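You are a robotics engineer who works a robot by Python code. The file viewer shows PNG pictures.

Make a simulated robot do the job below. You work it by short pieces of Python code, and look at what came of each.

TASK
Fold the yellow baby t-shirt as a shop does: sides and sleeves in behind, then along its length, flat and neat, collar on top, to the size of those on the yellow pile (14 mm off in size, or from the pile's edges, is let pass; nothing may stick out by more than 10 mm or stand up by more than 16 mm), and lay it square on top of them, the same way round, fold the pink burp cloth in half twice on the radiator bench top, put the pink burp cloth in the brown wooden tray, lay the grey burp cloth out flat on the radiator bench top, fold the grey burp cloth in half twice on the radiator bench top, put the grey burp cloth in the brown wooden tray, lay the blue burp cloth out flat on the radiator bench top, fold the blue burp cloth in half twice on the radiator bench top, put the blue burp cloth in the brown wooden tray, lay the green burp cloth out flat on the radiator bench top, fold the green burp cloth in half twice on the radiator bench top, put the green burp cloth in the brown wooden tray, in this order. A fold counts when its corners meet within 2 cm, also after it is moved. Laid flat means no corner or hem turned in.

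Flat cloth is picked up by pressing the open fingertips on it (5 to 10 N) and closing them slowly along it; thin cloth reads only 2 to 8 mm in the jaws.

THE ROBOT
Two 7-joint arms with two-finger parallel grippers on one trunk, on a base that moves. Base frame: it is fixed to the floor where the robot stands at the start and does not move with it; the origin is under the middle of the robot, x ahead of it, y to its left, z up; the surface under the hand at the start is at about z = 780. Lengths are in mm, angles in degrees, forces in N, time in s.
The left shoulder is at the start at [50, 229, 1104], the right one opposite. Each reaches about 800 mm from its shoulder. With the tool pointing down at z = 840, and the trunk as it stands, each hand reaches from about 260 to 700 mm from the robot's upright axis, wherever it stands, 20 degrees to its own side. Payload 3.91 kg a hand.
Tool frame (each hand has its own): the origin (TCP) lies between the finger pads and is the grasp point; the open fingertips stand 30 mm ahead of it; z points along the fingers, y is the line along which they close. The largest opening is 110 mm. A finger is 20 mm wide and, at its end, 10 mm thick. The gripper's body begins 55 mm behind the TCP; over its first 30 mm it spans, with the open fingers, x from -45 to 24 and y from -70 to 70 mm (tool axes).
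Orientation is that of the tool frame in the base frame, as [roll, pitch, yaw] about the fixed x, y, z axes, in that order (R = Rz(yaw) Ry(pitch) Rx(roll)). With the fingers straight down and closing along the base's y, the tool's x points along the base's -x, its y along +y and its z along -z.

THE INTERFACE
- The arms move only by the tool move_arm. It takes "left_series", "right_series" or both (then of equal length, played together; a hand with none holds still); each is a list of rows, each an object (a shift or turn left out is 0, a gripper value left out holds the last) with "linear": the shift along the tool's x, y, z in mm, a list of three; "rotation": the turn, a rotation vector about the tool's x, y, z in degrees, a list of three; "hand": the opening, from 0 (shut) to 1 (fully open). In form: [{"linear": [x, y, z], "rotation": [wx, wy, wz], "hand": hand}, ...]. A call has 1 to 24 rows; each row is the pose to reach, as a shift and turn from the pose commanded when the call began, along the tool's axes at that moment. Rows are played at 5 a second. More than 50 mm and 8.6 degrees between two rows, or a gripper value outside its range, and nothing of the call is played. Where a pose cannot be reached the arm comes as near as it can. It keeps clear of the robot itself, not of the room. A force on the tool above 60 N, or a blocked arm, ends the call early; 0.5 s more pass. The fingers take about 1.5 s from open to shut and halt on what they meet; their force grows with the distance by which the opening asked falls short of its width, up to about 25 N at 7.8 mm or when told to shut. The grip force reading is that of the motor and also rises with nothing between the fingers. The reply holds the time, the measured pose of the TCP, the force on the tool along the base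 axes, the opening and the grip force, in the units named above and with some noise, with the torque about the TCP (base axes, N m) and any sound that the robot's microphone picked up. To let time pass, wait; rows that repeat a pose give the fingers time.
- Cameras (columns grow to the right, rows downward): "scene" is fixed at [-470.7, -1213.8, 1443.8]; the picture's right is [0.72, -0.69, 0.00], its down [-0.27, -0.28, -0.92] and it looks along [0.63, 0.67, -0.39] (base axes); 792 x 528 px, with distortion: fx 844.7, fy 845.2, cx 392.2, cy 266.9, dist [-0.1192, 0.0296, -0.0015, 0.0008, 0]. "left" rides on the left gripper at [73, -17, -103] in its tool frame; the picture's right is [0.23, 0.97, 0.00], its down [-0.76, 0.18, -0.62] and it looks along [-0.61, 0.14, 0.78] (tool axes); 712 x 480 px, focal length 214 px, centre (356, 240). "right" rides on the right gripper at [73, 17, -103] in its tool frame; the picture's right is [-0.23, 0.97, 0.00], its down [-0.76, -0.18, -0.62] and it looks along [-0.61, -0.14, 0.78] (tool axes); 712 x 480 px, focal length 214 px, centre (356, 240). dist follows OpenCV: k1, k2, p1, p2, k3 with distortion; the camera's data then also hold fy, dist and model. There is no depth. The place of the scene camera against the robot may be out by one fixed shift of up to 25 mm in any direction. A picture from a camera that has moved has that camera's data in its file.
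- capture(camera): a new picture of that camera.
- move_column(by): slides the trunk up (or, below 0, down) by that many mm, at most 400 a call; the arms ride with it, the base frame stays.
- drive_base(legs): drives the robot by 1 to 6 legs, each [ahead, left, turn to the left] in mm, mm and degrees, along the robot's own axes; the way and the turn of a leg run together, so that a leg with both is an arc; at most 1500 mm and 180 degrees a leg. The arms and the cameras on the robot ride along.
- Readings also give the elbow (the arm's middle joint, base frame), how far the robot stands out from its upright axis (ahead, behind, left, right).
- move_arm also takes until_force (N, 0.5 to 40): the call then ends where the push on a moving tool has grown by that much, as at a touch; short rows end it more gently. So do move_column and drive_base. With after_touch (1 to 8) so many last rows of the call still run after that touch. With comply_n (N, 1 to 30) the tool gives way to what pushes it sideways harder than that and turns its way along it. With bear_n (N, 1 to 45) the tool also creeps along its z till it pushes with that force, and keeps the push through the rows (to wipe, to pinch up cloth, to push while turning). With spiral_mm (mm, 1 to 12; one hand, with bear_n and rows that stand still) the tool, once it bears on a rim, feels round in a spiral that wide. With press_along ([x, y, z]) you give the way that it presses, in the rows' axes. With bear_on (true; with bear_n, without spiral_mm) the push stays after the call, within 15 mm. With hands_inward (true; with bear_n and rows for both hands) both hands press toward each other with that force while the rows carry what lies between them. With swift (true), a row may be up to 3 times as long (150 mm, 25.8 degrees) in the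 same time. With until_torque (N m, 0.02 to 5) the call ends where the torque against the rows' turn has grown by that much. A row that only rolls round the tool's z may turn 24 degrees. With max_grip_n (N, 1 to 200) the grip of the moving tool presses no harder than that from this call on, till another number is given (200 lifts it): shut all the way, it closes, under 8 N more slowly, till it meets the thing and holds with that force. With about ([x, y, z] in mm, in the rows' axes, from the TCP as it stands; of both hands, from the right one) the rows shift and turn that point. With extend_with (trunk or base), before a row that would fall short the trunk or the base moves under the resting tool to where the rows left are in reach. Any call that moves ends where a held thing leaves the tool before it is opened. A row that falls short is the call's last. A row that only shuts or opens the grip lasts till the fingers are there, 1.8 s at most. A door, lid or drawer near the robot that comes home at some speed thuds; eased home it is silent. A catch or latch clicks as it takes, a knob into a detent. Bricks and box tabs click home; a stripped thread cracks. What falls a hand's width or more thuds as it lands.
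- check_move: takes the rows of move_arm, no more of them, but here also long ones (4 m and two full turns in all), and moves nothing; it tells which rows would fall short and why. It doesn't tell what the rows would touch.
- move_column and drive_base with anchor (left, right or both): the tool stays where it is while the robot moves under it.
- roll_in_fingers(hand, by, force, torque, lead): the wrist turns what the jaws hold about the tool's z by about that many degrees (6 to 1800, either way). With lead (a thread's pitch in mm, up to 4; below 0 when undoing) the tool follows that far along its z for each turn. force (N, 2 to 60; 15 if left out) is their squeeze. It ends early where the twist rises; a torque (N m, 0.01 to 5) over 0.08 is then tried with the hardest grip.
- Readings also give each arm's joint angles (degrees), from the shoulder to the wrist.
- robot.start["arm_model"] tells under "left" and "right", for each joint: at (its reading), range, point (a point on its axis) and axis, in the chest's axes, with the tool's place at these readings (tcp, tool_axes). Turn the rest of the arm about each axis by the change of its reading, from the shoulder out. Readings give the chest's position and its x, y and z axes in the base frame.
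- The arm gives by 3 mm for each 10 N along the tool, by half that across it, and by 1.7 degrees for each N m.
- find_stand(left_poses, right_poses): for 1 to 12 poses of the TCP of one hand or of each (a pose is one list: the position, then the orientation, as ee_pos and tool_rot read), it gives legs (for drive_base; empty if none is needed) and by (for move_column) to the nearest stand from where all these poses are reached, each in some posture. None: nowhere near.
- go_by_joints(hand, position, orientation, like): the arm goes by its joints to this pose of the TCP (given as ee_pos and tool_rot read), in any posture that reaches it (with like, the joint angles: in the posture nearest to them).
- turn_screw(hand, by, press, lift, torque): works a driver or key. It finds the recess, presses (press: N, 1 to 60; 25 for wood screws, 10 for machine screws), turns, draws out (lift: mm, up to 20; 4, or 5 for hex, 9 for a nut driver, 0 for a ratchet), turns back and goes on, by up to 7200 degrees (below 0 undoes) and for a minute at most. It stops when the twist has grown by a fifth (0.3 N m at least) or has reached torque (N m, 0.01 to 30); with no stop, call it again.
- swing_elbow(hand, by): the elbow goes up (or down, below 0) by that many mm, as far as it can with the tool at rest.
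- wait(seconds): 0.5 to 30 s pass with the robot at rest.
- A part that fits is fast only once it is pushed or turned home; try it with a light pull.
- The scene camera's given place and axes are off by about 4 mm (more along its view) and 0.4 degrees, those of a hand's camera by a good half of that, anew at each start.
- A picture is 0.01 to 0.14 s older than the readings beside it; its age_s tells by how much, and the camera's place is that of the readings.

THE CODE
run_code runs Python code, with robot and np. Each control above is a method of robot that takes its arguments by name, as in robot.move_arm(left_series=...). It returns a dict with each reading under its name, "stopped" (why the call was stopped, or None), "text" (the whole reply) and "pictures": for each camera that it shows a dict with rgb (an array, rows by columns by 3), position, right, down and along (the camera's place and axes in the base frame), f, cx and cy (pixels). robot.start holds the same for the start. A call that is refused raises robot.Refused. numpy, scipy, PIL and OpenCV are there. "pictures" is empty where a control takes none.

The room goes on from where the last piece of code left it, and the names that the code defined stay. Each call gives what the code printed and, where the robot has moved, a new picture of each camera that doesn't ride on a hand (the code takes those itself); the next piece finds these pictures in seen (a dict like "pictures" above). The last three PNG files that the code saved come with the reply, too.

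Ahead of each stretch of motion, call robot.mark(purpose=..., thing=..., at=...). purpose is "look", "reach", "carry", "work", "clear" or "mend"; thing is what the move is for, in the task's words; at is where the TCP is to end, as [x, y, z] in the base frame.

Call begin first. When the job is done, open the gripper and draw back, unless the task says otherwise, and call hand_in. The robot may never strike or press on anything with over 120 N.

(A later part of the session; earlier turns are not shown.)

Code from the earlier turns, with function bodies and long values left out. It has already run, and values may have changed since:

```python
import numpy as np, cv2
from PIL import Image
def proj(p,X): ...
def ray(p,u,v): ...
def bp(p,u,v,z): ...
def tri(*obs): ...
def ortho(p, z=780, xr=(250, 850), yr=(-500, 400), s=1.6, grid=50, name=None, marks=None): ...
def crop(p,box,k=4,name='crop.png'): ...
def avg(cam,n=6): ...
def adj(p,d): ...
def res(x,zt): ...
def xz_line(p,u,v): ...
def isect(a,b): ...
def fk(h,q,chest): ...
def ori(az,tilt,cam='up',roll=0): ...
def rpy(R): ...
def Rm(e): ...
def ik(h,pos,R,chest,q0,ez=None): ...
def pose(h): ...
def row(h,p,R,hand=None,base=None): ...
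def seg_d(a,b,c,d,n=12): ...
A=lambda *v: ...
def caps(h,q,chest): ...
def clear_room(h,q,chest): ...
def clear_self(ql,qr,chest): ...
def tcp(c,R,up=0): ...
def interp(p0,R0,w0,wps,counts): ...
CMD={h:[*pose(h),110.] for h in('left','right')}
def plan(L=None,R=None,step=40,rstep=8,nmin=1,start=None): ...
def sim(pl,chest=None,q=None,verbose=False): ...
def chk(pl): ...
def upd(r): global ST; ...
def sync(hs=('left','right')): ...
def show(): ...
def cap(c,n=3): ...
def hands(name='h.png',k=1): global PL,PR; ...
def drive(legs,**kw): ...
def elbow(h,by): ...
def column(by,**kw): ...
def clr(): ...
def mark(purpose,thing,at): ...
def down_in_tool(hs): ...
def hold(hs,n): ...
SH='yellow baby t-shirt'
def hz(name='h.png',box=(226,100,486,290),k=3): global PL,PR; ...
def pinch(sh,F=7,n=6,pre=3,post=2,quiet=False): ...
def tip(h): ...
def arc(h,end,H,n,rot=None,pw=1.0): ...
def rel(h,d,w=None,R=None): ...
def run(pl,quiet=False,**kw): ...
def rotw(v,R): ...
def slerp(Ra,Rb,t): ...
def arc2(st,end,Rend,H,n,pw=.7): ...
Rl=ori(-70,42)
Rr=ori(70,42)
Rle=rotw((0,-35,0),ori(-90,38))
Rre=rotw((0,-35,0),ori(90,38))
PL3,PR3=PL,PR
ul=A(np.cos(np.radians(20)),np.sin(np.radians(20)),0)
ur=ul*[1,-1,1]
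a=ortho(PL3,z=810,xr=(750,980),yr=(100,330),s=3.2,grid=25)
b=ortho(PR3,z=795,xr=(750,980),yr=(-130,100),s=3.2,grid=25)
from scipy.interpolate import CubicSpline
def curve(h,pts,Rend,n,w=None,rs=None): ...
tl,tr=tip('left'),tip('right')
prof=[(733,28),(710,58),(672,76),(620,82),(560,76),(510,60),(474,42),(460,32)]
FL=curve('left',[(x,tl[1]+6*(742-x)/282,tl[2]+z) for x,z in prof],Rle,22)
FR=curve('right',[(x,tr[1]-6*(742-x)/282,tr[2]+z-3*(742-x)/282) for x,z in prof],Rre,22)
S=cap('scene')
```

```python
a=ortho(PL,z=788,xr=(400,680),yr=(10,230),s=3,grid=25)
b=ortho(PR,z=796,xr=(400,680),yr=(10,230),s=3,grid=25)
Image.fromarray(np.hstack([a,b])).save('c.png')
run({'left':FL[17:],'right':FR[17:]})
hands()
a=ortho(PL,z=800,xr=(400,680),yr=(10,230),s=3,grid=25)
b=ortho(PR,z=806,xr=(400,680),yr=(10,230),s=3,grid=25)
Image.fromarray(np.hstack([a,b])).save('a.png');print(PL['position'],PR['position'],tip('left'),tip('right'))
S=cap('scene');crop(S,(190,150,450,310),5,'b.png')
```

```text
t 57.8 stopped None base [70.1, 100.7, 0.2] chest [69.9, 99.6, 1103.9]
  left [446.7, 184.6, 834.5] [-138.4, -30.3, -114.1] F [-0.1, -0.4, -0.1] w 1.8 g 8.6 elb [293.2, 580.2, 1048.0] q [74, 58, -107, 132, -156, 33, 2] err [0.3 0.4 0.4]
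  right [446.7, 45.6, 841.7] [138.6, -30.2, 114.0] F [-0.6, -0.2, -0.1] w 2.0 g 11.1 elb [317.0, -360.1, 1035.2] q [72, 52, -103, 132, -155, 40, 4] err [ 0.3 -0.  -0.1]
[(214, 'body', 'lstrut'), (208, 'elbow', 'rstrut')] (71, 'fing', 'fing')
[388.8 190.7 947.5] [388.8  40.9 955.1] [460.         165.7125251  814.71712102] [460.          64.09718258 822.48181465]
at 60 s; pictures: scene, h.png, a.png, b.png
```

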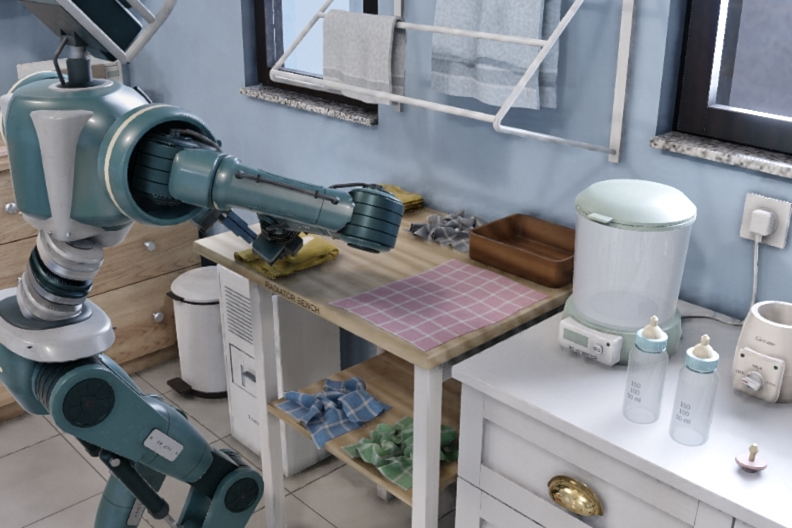

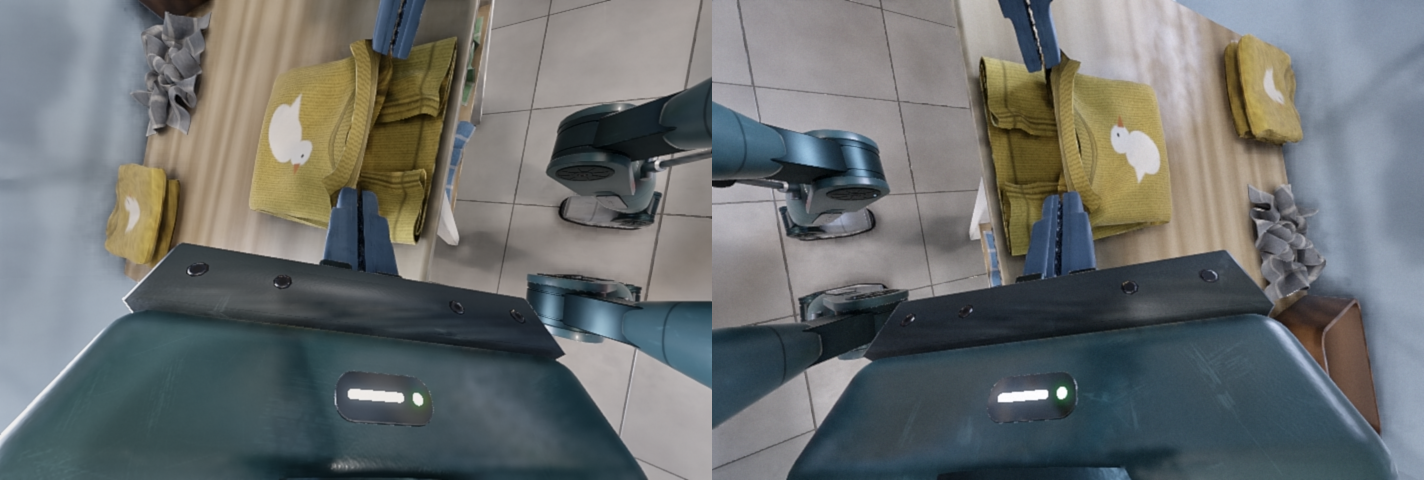

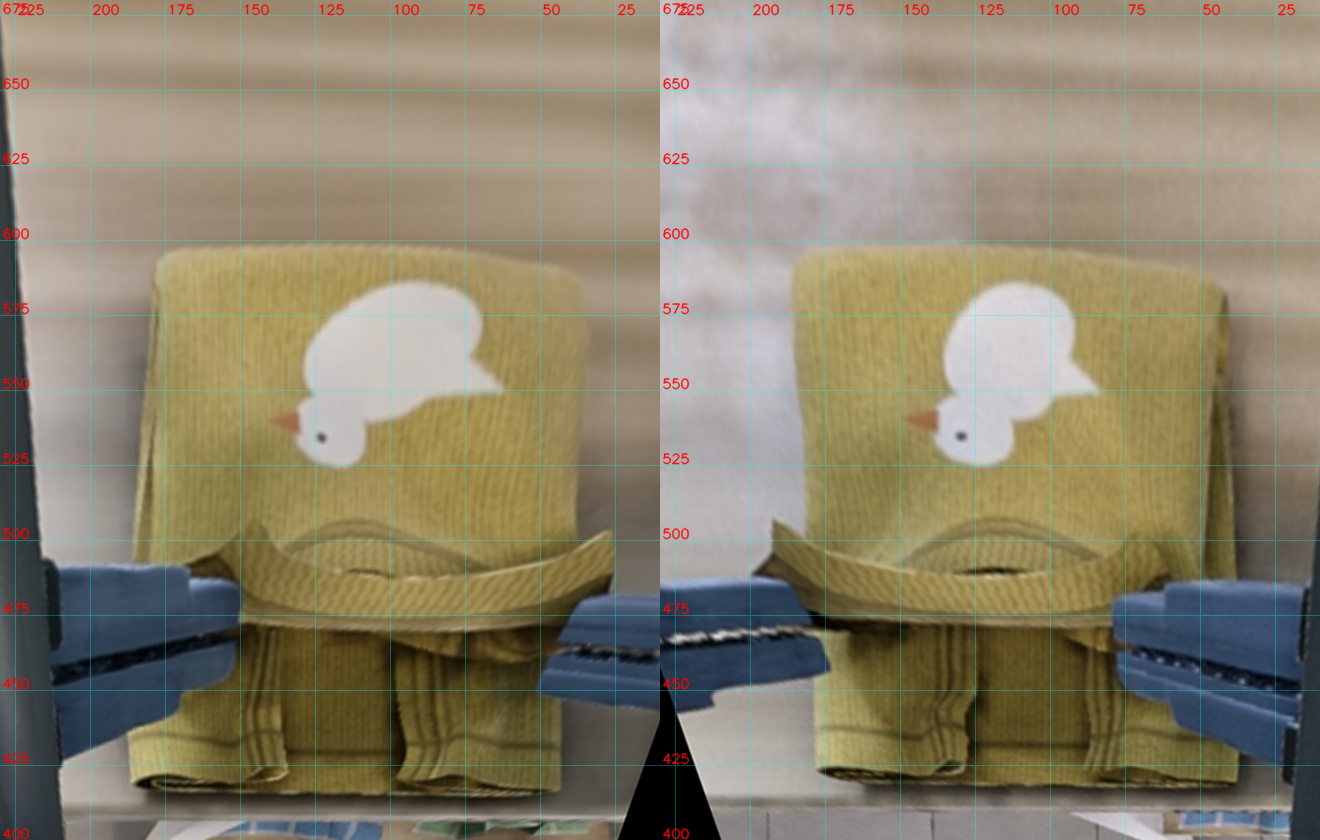

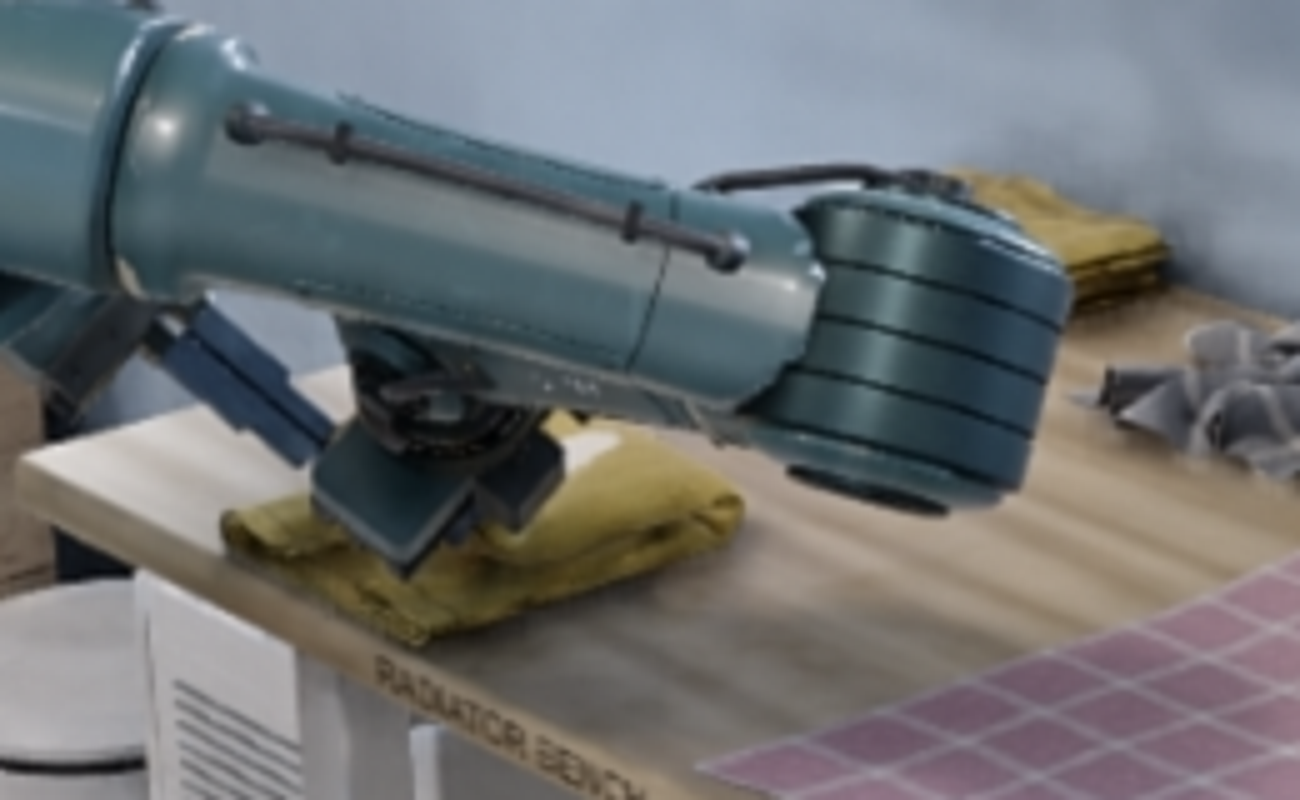

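```python
crop(PL,(230,20,480,260),5,'a.png');crop(PR,(250,20,500,260),5,'b.png')
for z in(785,795,805):print(bp(S,190+745/5,150+510/5,z).round())
print('hem corners',bp(S,190+425/5,150+643/5,782).round(),bp(S,190+222/5,150+525/5,787).round())
```

```text
[601.  55. 785.]
[585.  36. 795.]
[569.  17. 805.]
hem corners [421.  39. 782.] [425. 189. 787.]
at 60 s; pictures: a.png, b.png
```

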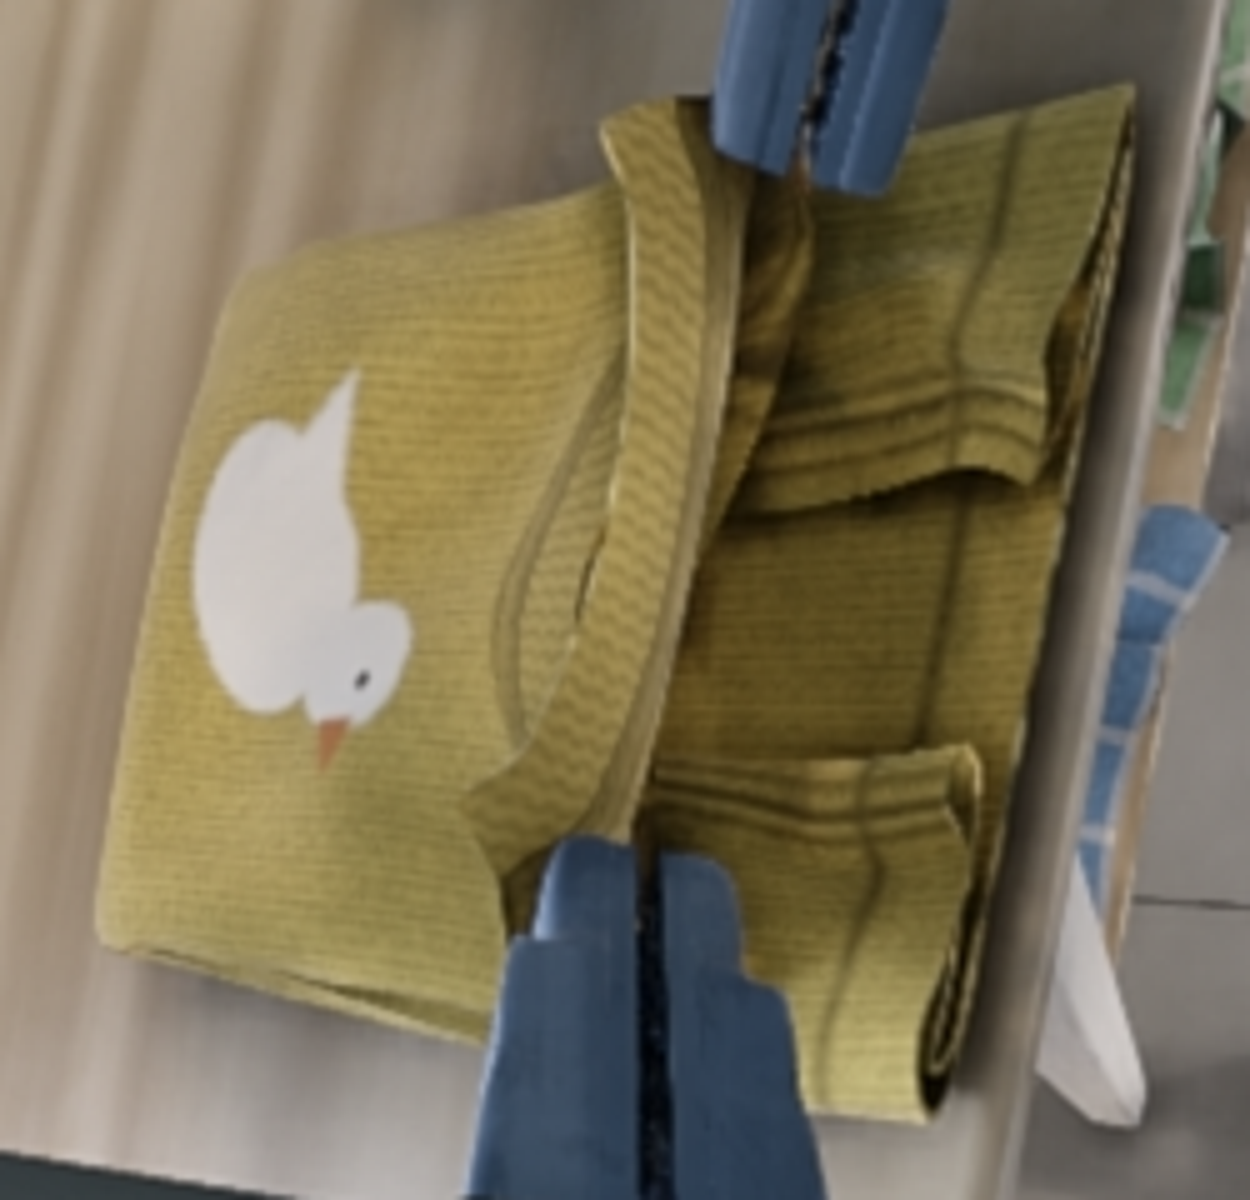

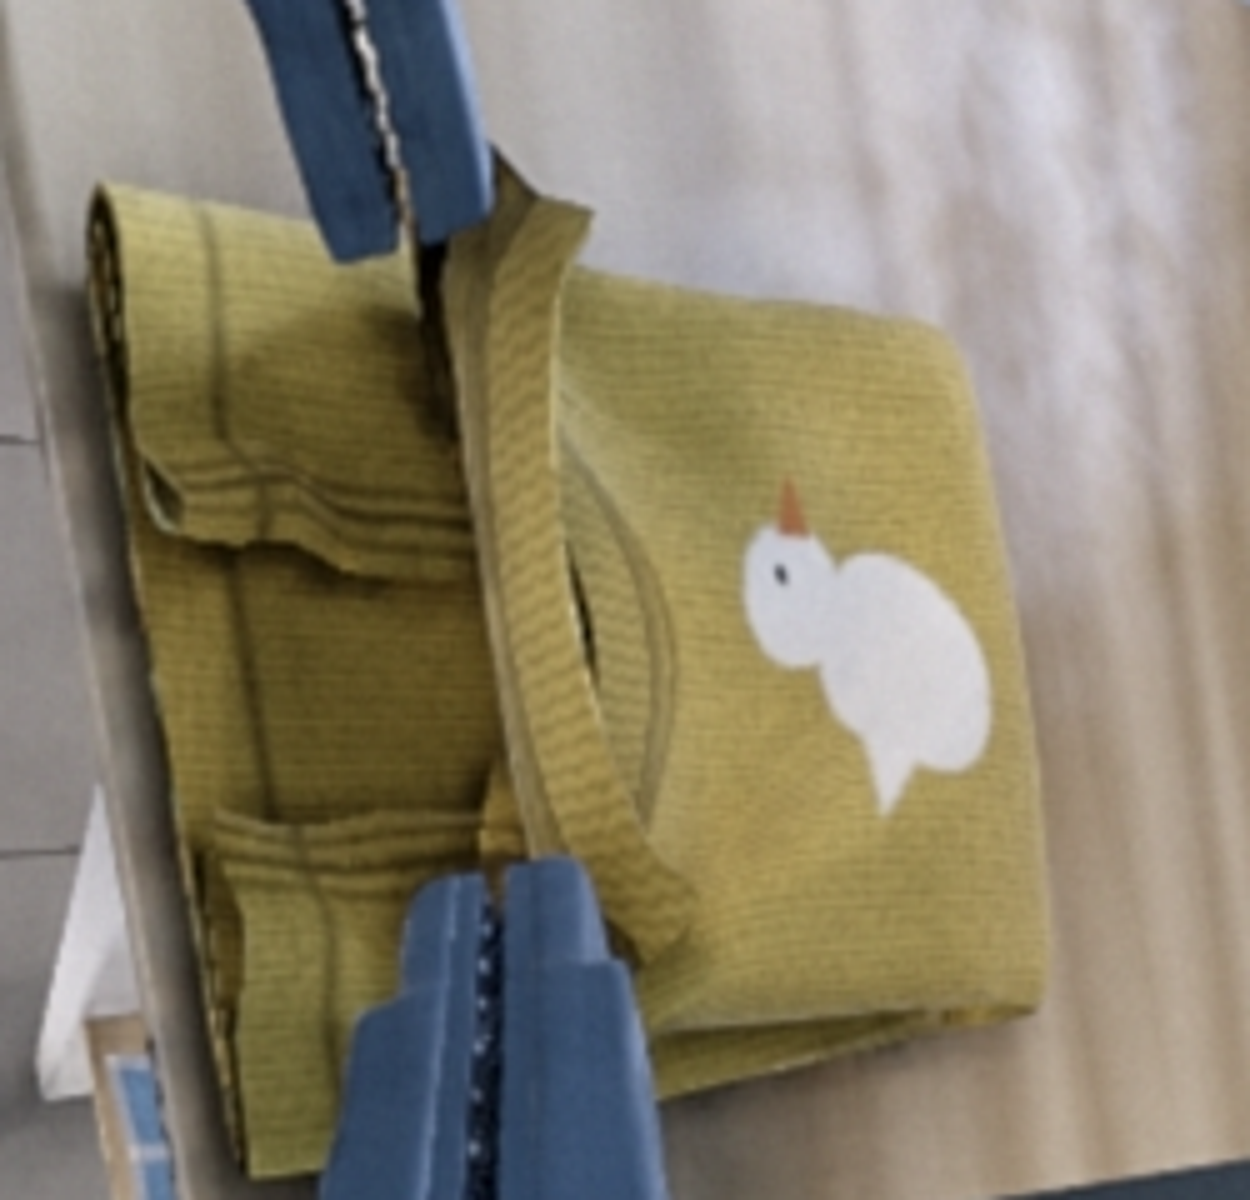

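```python
pl=plan(L=[rel('left',(-30,1,0)),rel('left',(-50,2,-4))],R=[rel('right',(-30,-1,0)),rel('right',(-50,-2,-4))],step=12)
sim(pl);chk(pl)
mark('work',SH,pl['left'][-1][0])
run(pl)
hands()
a=ortho(PL,z=800,xr=(370,650),yr=(10,230),s=3,grid=25)
b=ortho(PR,z=806,xr=(370,650),yr=(10,230),s=3,grid=25)
Image.fromarray(np.hstack([a,b])).save('a.png');print(PL['position'],PR['position'],tip('left'),tip('right'))
S=cap('scene');crop(S,(190,150,450,310),5,'b.png')
```

```text
sim 5 rows {'left': (220, 'body', 'lstrut', 0), 'lefterr': 0, 'right': (212, 'elbow', 'rstrut', 0), 'righterr': 0, 'self': (71, 'fing', 'fing', 0)}
check: every row is in reach
t 64.7 stopped None base [70.1, 100.7, 0.2] chest [70.0, 99.6, 1103.6]
  left [396.6, 186.5, 830.0] [-138.4, -30.4, -114.1] F [-0.1, -0.7, -0.2] w 1.8 g 7.6 elb [262.9, 592.0, 1020.9] q [61, 62, -100, 140, -164, 39, 2] err [ 0.2  0.3 -0.1]
  right [396.4, 43.8, 836.5] [138.7, -30.1, 114.0] F [-0.7, -0.5, -0.2] w 2.0 g 11.0 elb [292.2, -368.9, 1005.9] q [61, 54, -98, 140, -163, 47, 4] err [-0.   0.2 -1.3]
[(247, 'body', 'lstrut'), (242, 'elbow', 'rstrut')] (74, 'fing', 'fing')
[338.9 192.4 943. ] [338.9  39.1 950. ] [410.         167.7125251  810.71712102] [410.          62.09718258 818.48181465]
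at 67 s; pictures: scene, h.png, a.png, b.png
```

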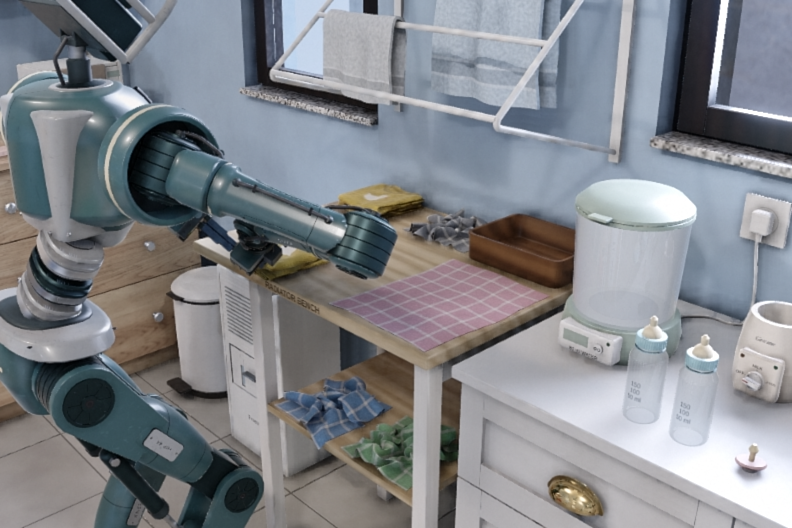

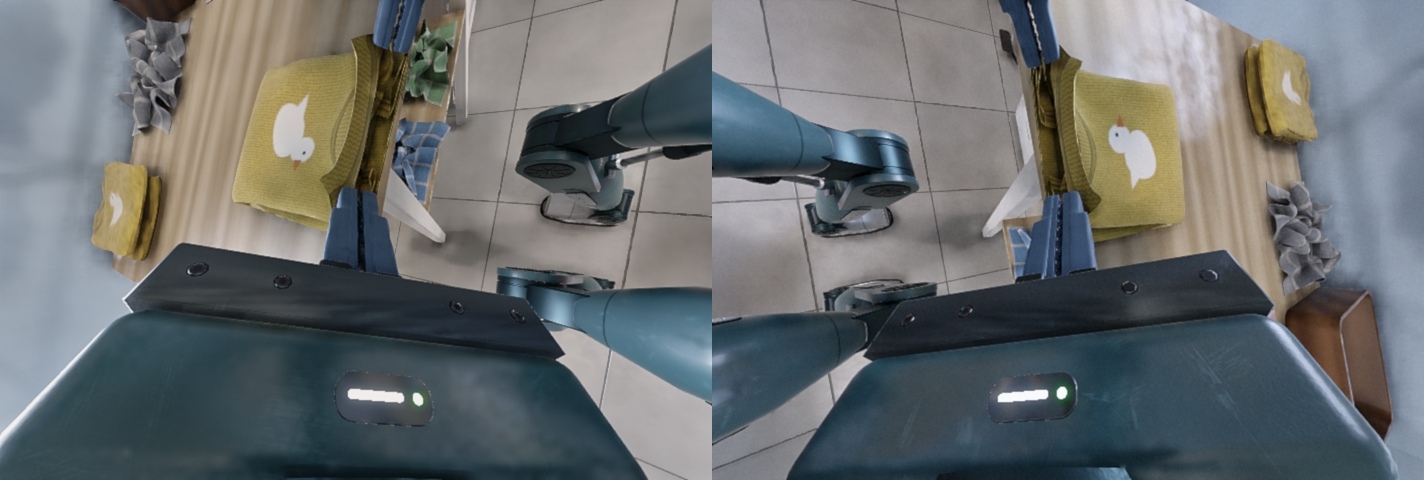

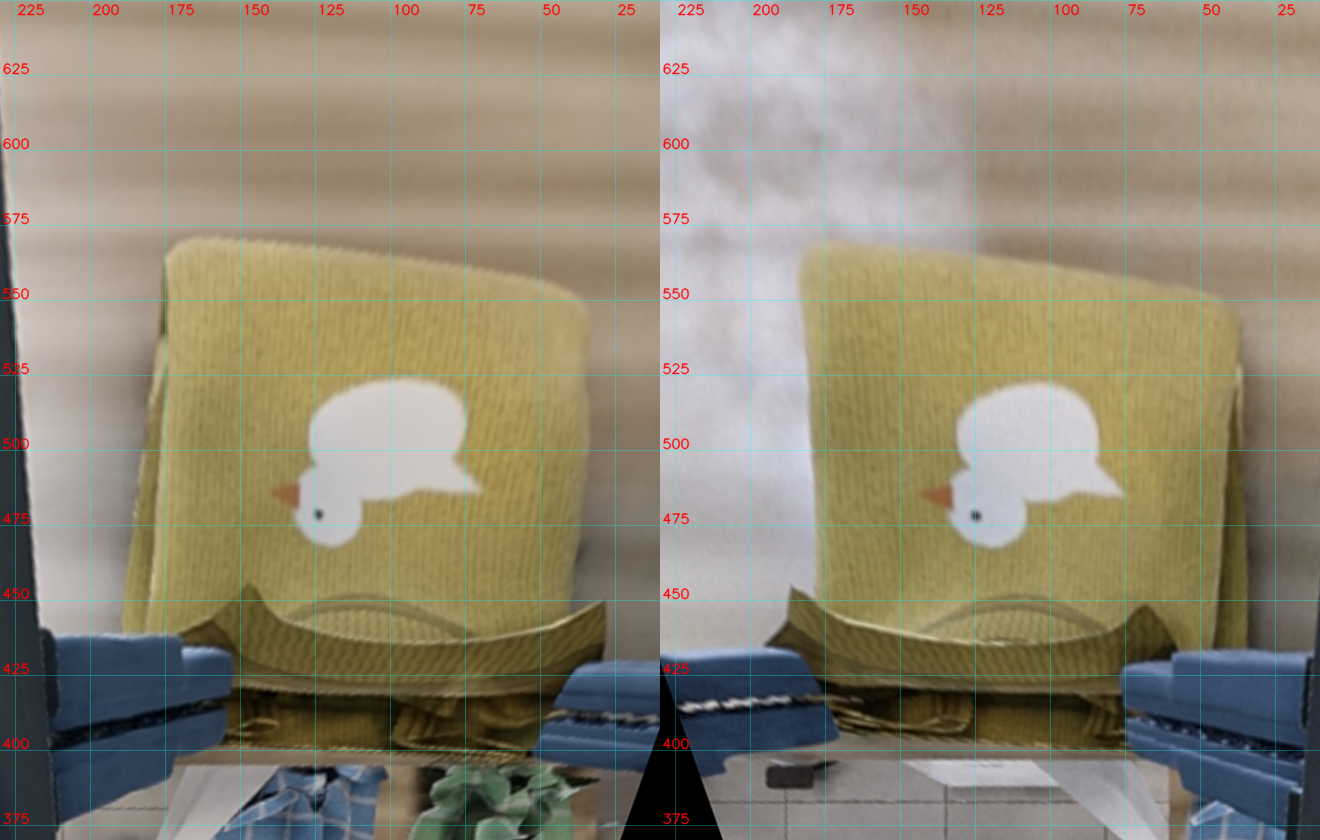

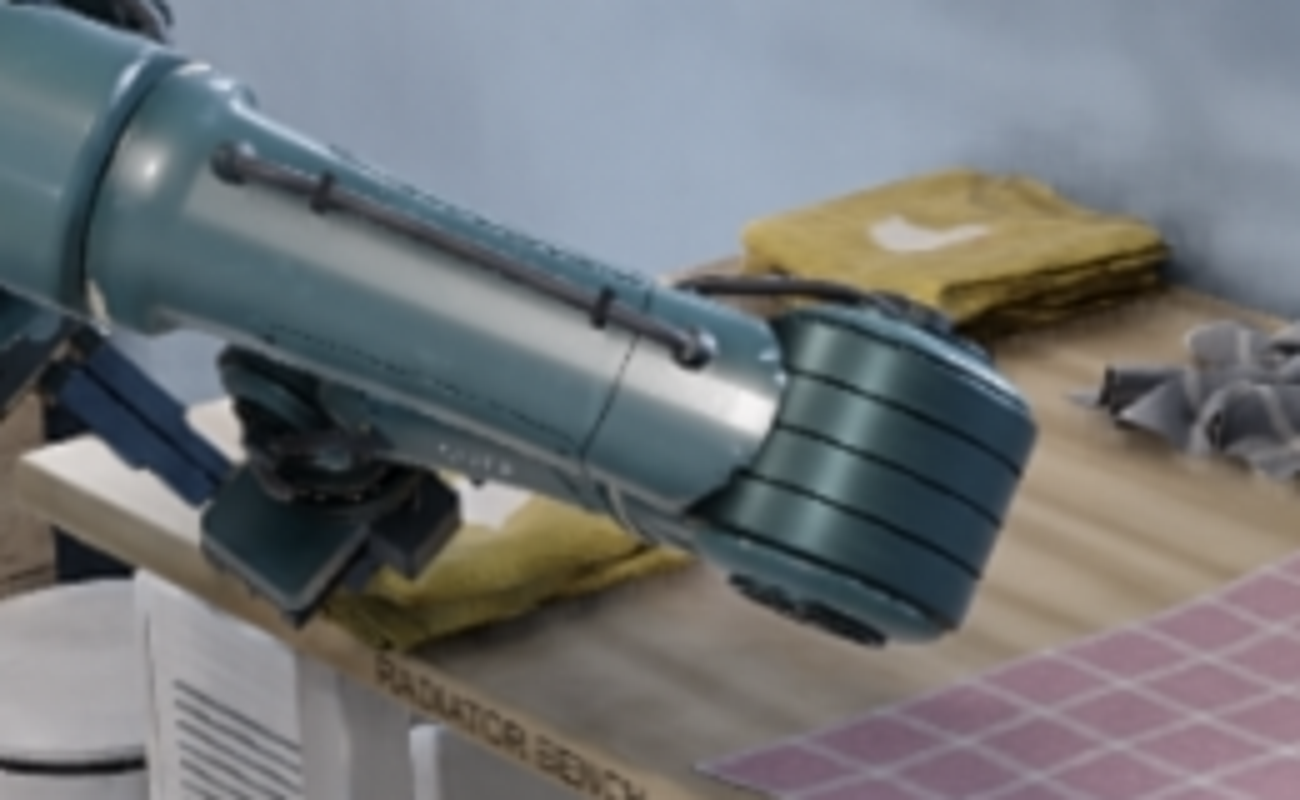

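```python
def tw(t,R,w): return (np.asarray(t,float)-30*R[:,2],R,w)
tl,tr=tip('left'),tip('right')
Rl1=rotw((0,-22,0),ori(-90,38));Rr1=rotw((0,-22,0),ori(90,38))
Rl2=ori(-90,38);Rr2=ori(90,38)
pl=plan(L=[tw(tl+[-12,-3,-5],Rl1,20),tw(tl+[-45,-8,-8],Rl2,20),tw(tl+[-48,30,40],Rl2,30)],R=[tw(tr+[-12,3,-5],Rr1,20),tw(tr+[-45,8,-8],Rr2,20),tw(tr+[-48,-30,40],Rr2,30)],step=15)
sim(pl);chk(pl)
mark('clear',SH,pl['left'][-1][0])
run(pl)
hands()
a=ortho(PL,z=800,xr=(370,650),yr=(10,230),s=3,grid=25)
b=ortho(PR,z=806,xr=(370,650),yr=(10,230),s=3,grid=25)
Image.fromarray(np.hstack([a,b])).save('a.png');print(PL['position'],PR['position'],tip('left'),tip('right'))
S=cap('scene');crop(S,(190,150,450,310),5,'b.png')
```

```text
sim 10 rows {'left': (202, 'wrist', 'lstrut', 9), 'lefterr': 0, 'right': (189, 'wrist', 'bar', 9), 'righterr': 0, 'self': (58, 'fing', 'fing', 4)}
check: every row is in reach
t 72.7 stopped None base [70.1, 100.7, 0.2] chest [70.0, 99.6, 1103.8]
  left [362.1, 216.7, 873.9] [-179.9, -38.0, -90.1] F [0.2, -0.6, -0.2] w 30.0 g 0.0 elb [255.1, 608.1, 1086.0] q [85, 67, -104, 138, -90, 43, -26] err [ 0.1  0.5 -0.5]
  right [361.6, 14.0, 881.3] [-179.9, -37.8, 89.7] F [-0.6, -0.1, -0.7] w 29.8 g 0.1 elb [286.0, -390.2, 1075.0] q [81, 61, -98, 139, -96, 46, -15] err [-0.4  0.4 -0.8]
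[(202, 'wrist', 'lstrut'), (191, 'wrist', 'bar')] (134, 'fing', 'fing')
[ 379.5  222.7 1000.1] [ 379.2    9.  1007.5] [362.         197.7125251  850.71712102] [362.          32.09718258 858.48181465]
at 73 s; pictures: scene, h.png, a.png, b.png
```

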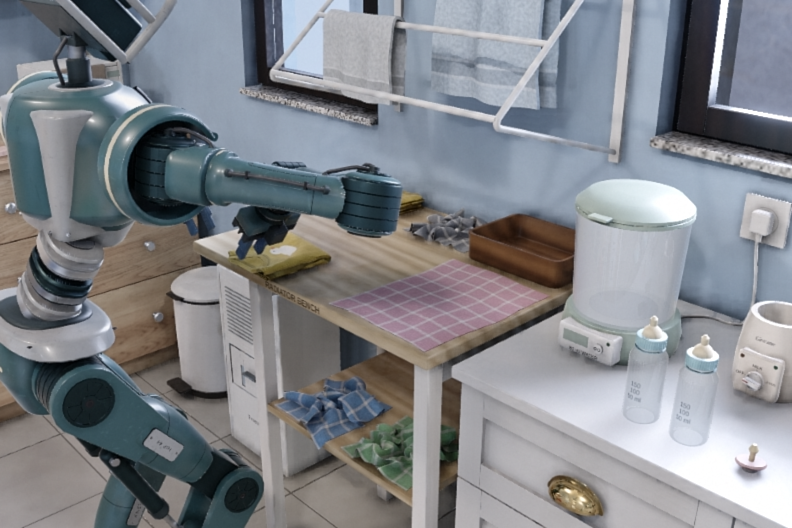

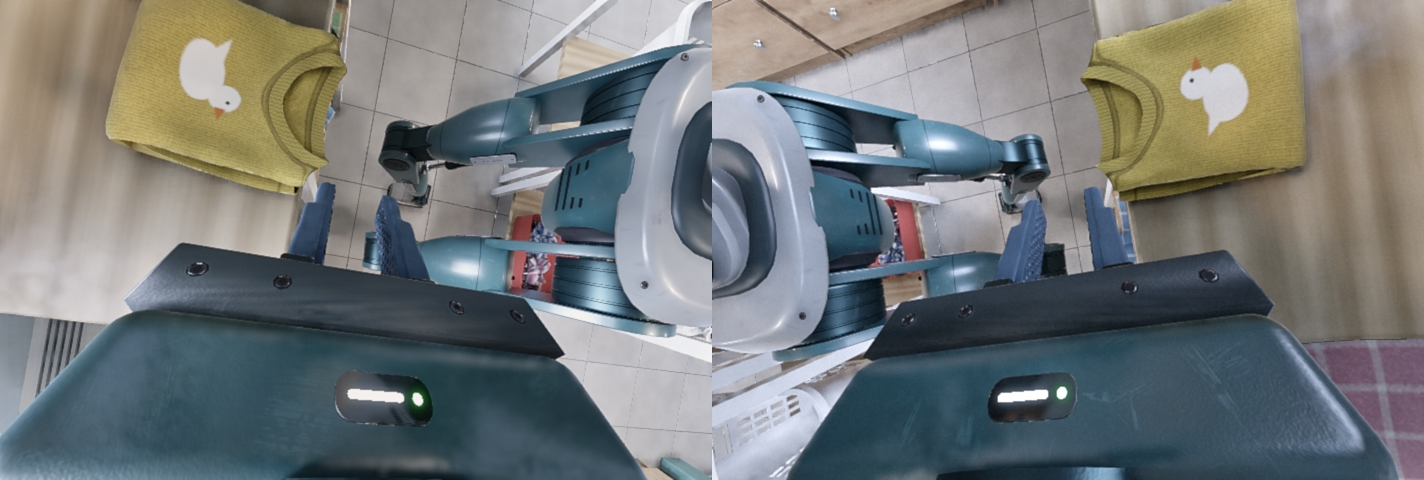

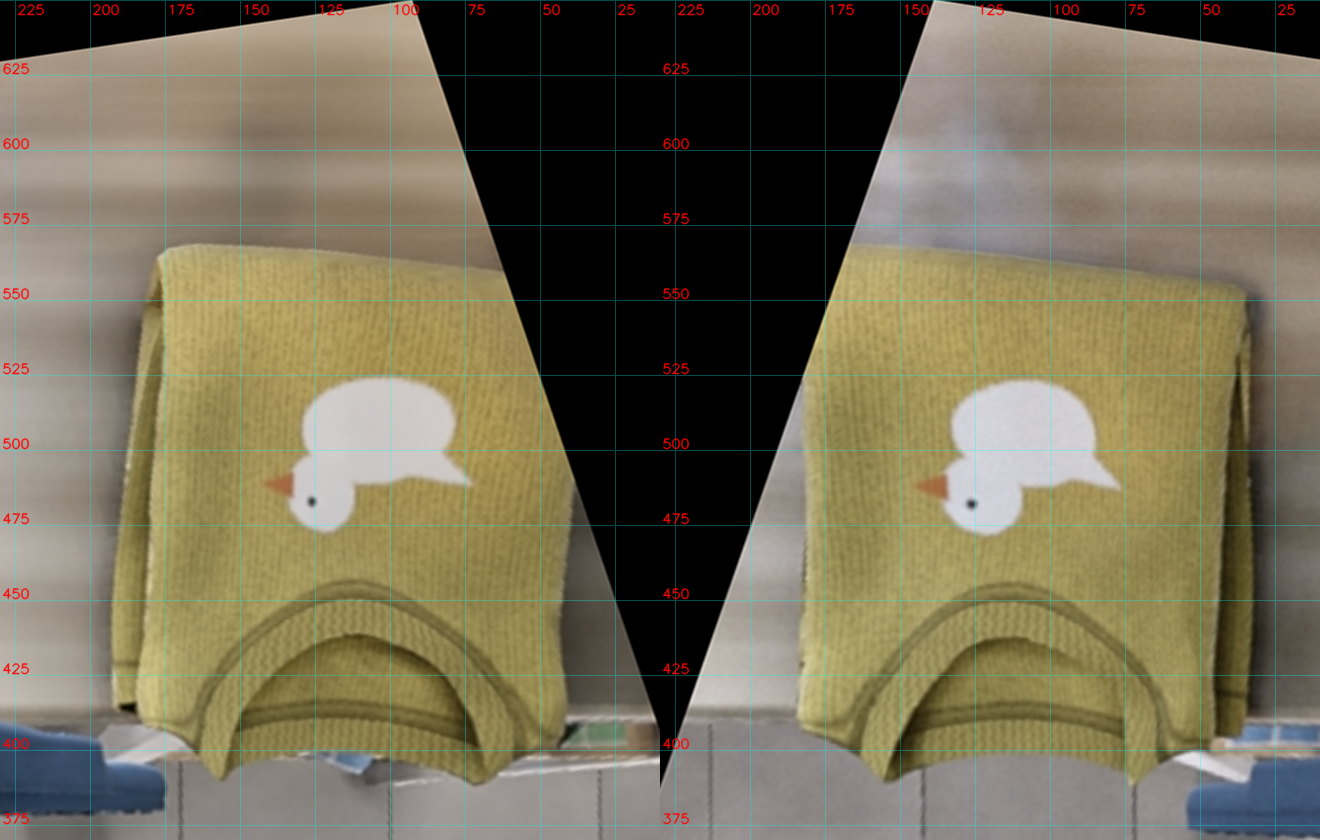

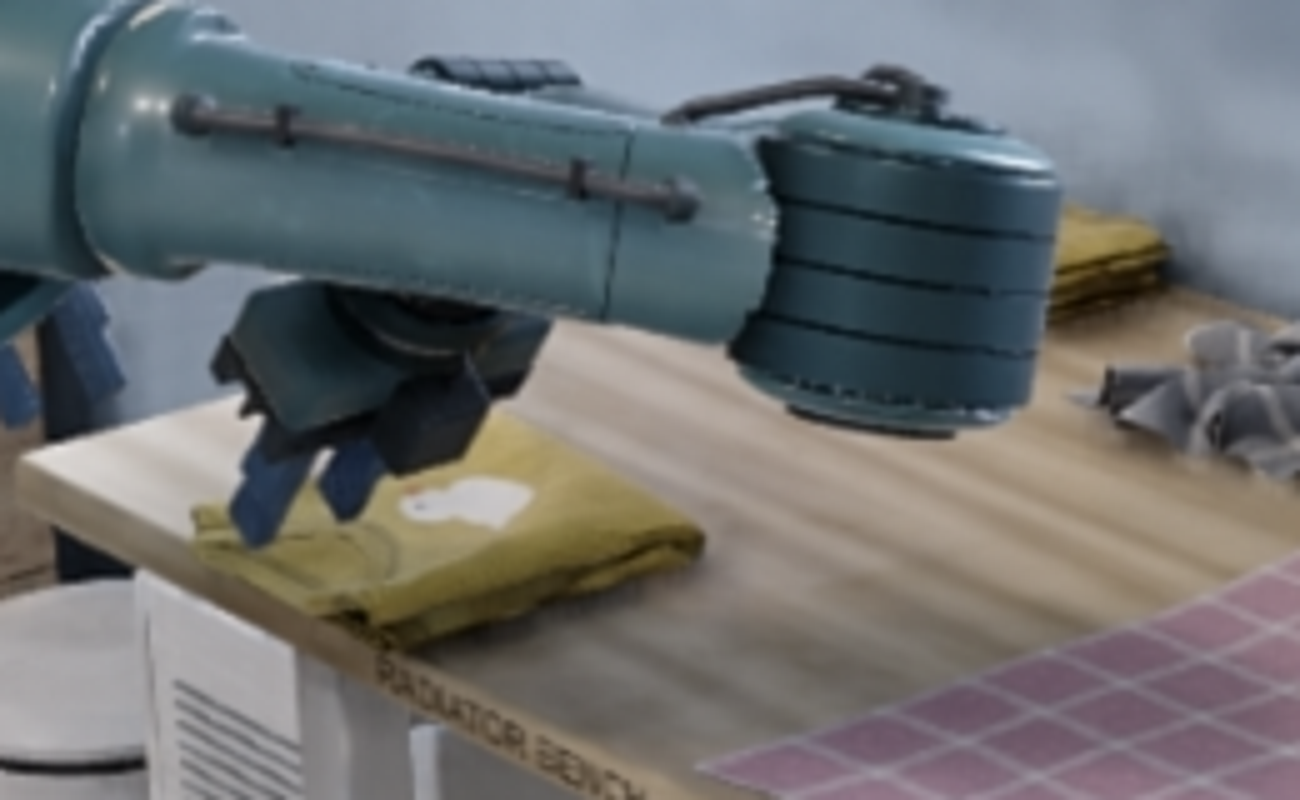

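```python
Rv=lambda az:ori(az,0)
pl=plan(L=[tw((430,175,850),ori(-135,18),70),tw((482,112,835),Rv(-180),92),tw((482,112,805),Rv(-180),92)],R=[tw((400,-60,870),ori(80,38),40),tw((440,-90,875),ori(70,40),40),tw((450,-90,875),ori(70,40),40)],step=30)
q=sim(pl,verbose=False);chk(pl)
st=pl['left'][-1]
TW=[]
for i in range(1,27):
    t=i/26;a=180*np.clip((i-2)/24,0,1);s=1-(1-t)**1.5
    TW.append(tw((482+(600-482)*s,112+(205-112)*t,790),Rv(-180+a),92))
sim({'left':TW},q=q,verbose=True);chk({'left':pl['left']+TW})
```

```text
sim 15 rows {'left': (70, 'wrist', 'bar', 9), 'lefterr': 0, 'right': (139, 'cam', 'bar', 14), 'righterr': 0, 'self': (112, 'body', 'fing', 14)}
check: every row is in reach
0 left [  90.   16. -107.   97.  -92.   73.  -99.] [ 423.  396. 1098.] (93, 'fore', 'lstrut', 0)
4 left [  90.   17. -107.   92.  -91.   73.  -82.] [ 422.  403. 1096.] (82, 'fore', 'lstrut', 4)
8 left [  89.   18. -106.   88.  -90.   74.  -58.] [ 420.  408. 1095.] (71, 'fore', 'lstrut', 8)
12 left [  89.   19. -106.   84.  -89.   74.  -32.] [ 419.  411. 1094.] (62, 'fore', 'lstrut', 12)
16 left [  89.   20. -106.   81.  -88.   74.   -7.] [ 418.  415. 1094.] (54, 'fore', 'lstrut', 16)
20 left [  89.   20. -106.   78.  -87.   74.   20.] [ 417.  418. 1094.] (49, 'fore', 'lstrut', 20)
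24 left [  89.   21. -107.   76.  -87.   73.   47.] [ 416.  424. 1094.] (47, 'fore', 'lstrut', 24)
25 left [  89.   22. -107.   76.  -86.   73.   54.] [ 415.  426. 1095.] (48, 'fore', 'lstrut', 25)
sim 26 rows {'left': (47, 'fore', 'lstrut', 24), 'lefterr': 0, 'self': (115, 'body', 'fing', 0)}
check: every row is in reach
at 73 s; pictures: scene
```

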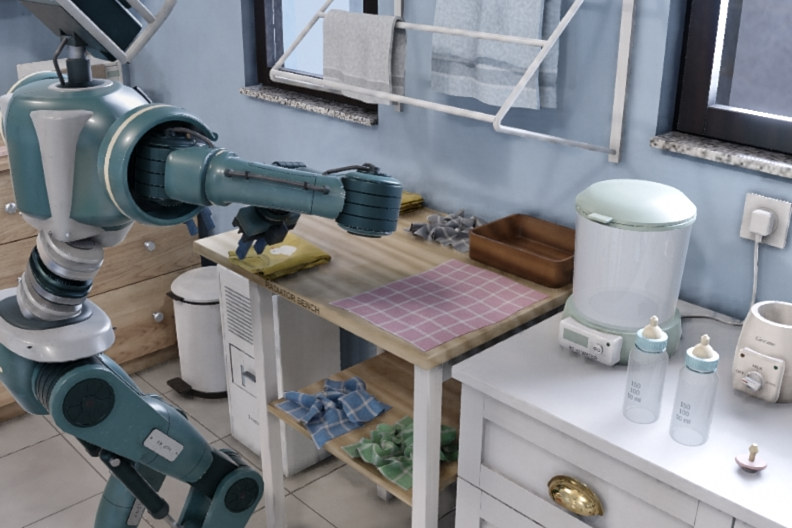

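```python
mark('reach',SH,pl['left'][-1][0])
run(pl,quiet=True)
run(plan(L=[tw((482,112,780),Rv(-180),92)],step=5),until_force=3)
print(tip('left'))
hands()
S=cap('scene');crop(S,(190,150,450,310),5,'b.png')
```

```text
reply: ["stopped in row 5 (left hand): the force on the tool changed by as much as was asked; the commanded pose now lies on the row's line, as far along as the tool got"]
t 77.8 stopped stopped in row 5 (left hand): the force on the tool changed by as much as was asked; the commanded pose now lies on the row's line, as far along as the tool got base [70.1, 100.7, 0.2] chest [70.0, 99.9, 1103.3]
  left [482.4, 111.7, 818.1] [179.9, -0.1, 179.8] F [-0.2, 0.2, 2.5] w 91.8 g 0.0 elb [424.0, 393.0, 1095.0] q [90, 15, -107, 97, -92, 74, -98] err [0. 0. 0.]
  right [443.0, -107.9, 898.0] [-180.0, -39.7, 69.9] F [-0.7, -0.5, -0.3] w 40.0 g 0.2 elb [191.0, -431.0, 1091.2] q [81, 80, -93, 128, -80, 45, -30] err [-0.4  0.2  0. ]
[(97, 'fore', 'lstrut'), (140, 'cam', 'bar')] (110, 'body', 'fing')
[482.34782332 111.7525423  788.10009139]
at 78 s; pictures: scene, h.png, b.png
```

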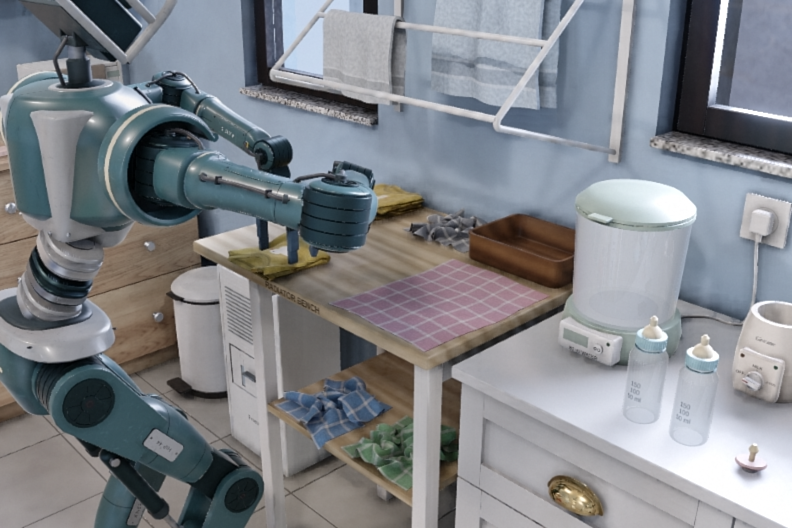

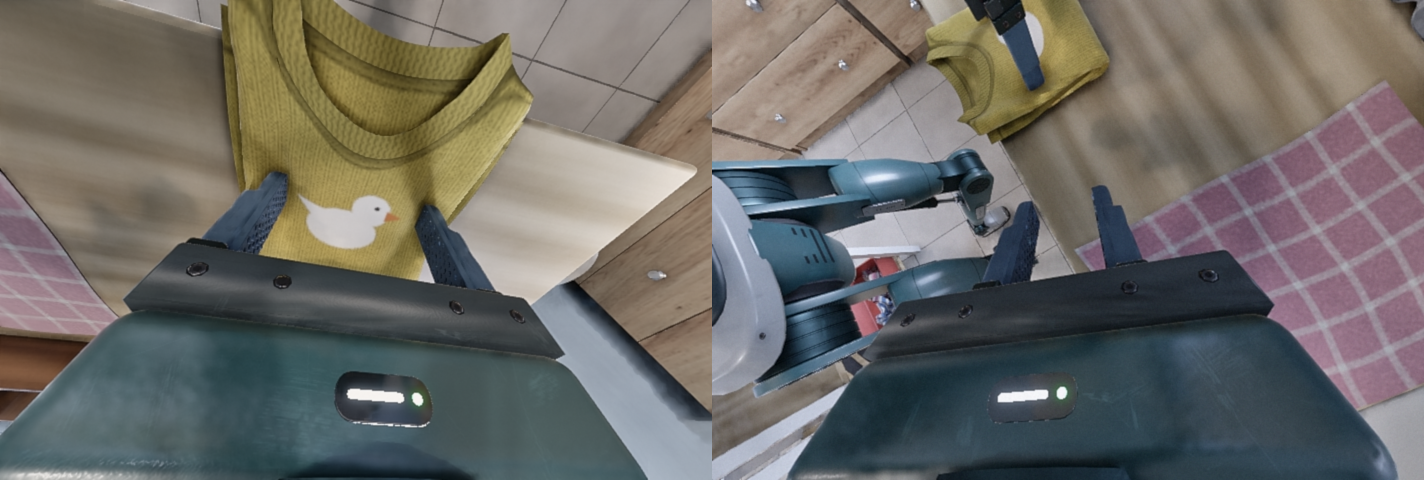

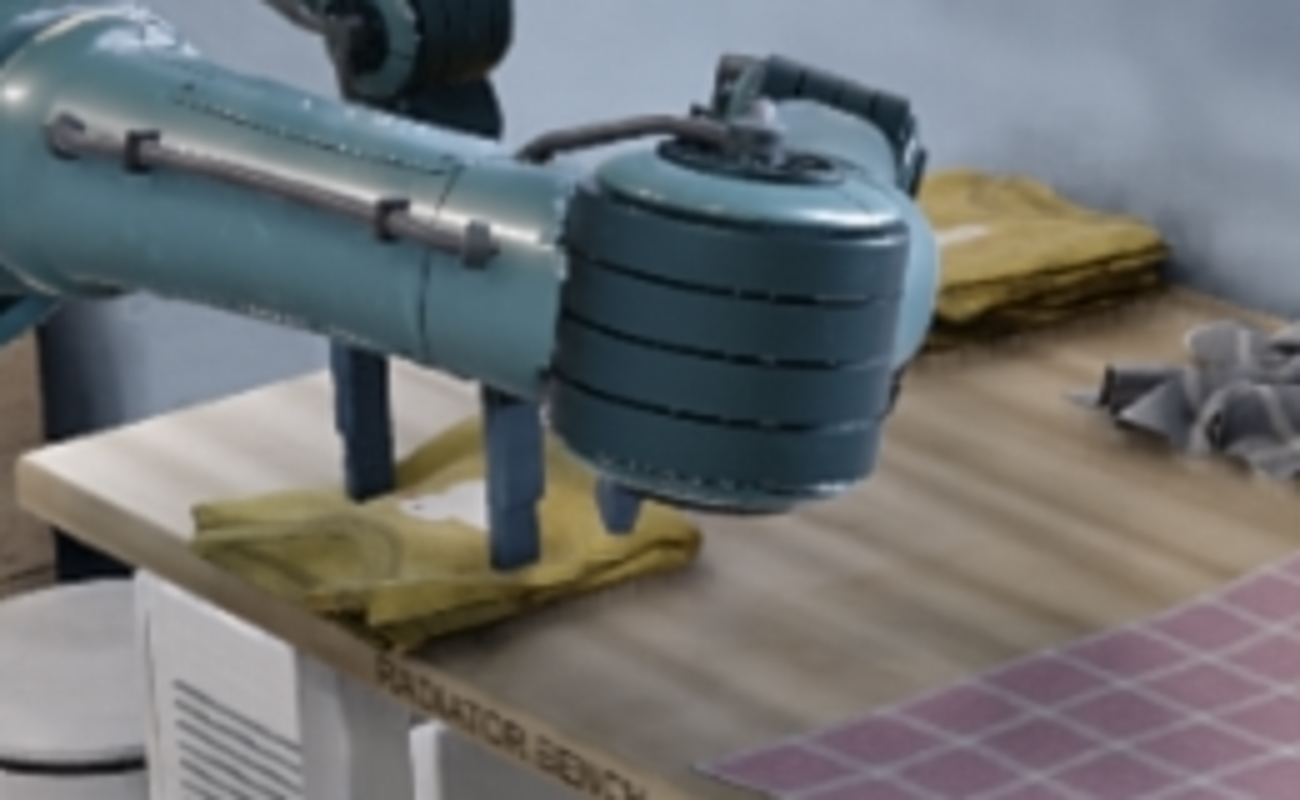

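```python
def twist(a,b,F=3):
    z=CMD['left'][0][2]
    return run({'left':[(A(p[0],p[1],z),R,w) for p,R,w in TW[a:b]]},bear_n=F)
mark('work',SH,TW[-1][0])
twist(0,3)
hands()
S=cap('scene');crop(S,(190,150,450,310),5,'b.png')
```

```text
t 78.8 stopped None base [70.1, 100.7, 0.2] chest [70.0, 99.8, 1103.4]
  left [500.6, 121.7, 817.7] [-180.0, -0.2, -172.9] F [-0.9, -0.5, 2.8] w 91.8 g 0.1 elb [422.1, 399.1, 1093.1] q [89, 17, -106, 94, -92, 74, -95] err [0. 0. 0.]
  right [443.1, -107.9, 898.2] [179.9, -39.7, 70.0] F [-0.8, -0.4, -0.3] w 40.0 g 0.0 elb [191.0, -431.0, 1091.2] q [81, 80, -93, 128, -80, 45, -30] err [-0.3  0.2  0.2]
[(90, 'fore', 'lstrut'), (140, 'cam', 'bar')] (129, 'body', 'fing')
at 80 s; pictures: scene, h.png, b.png
```

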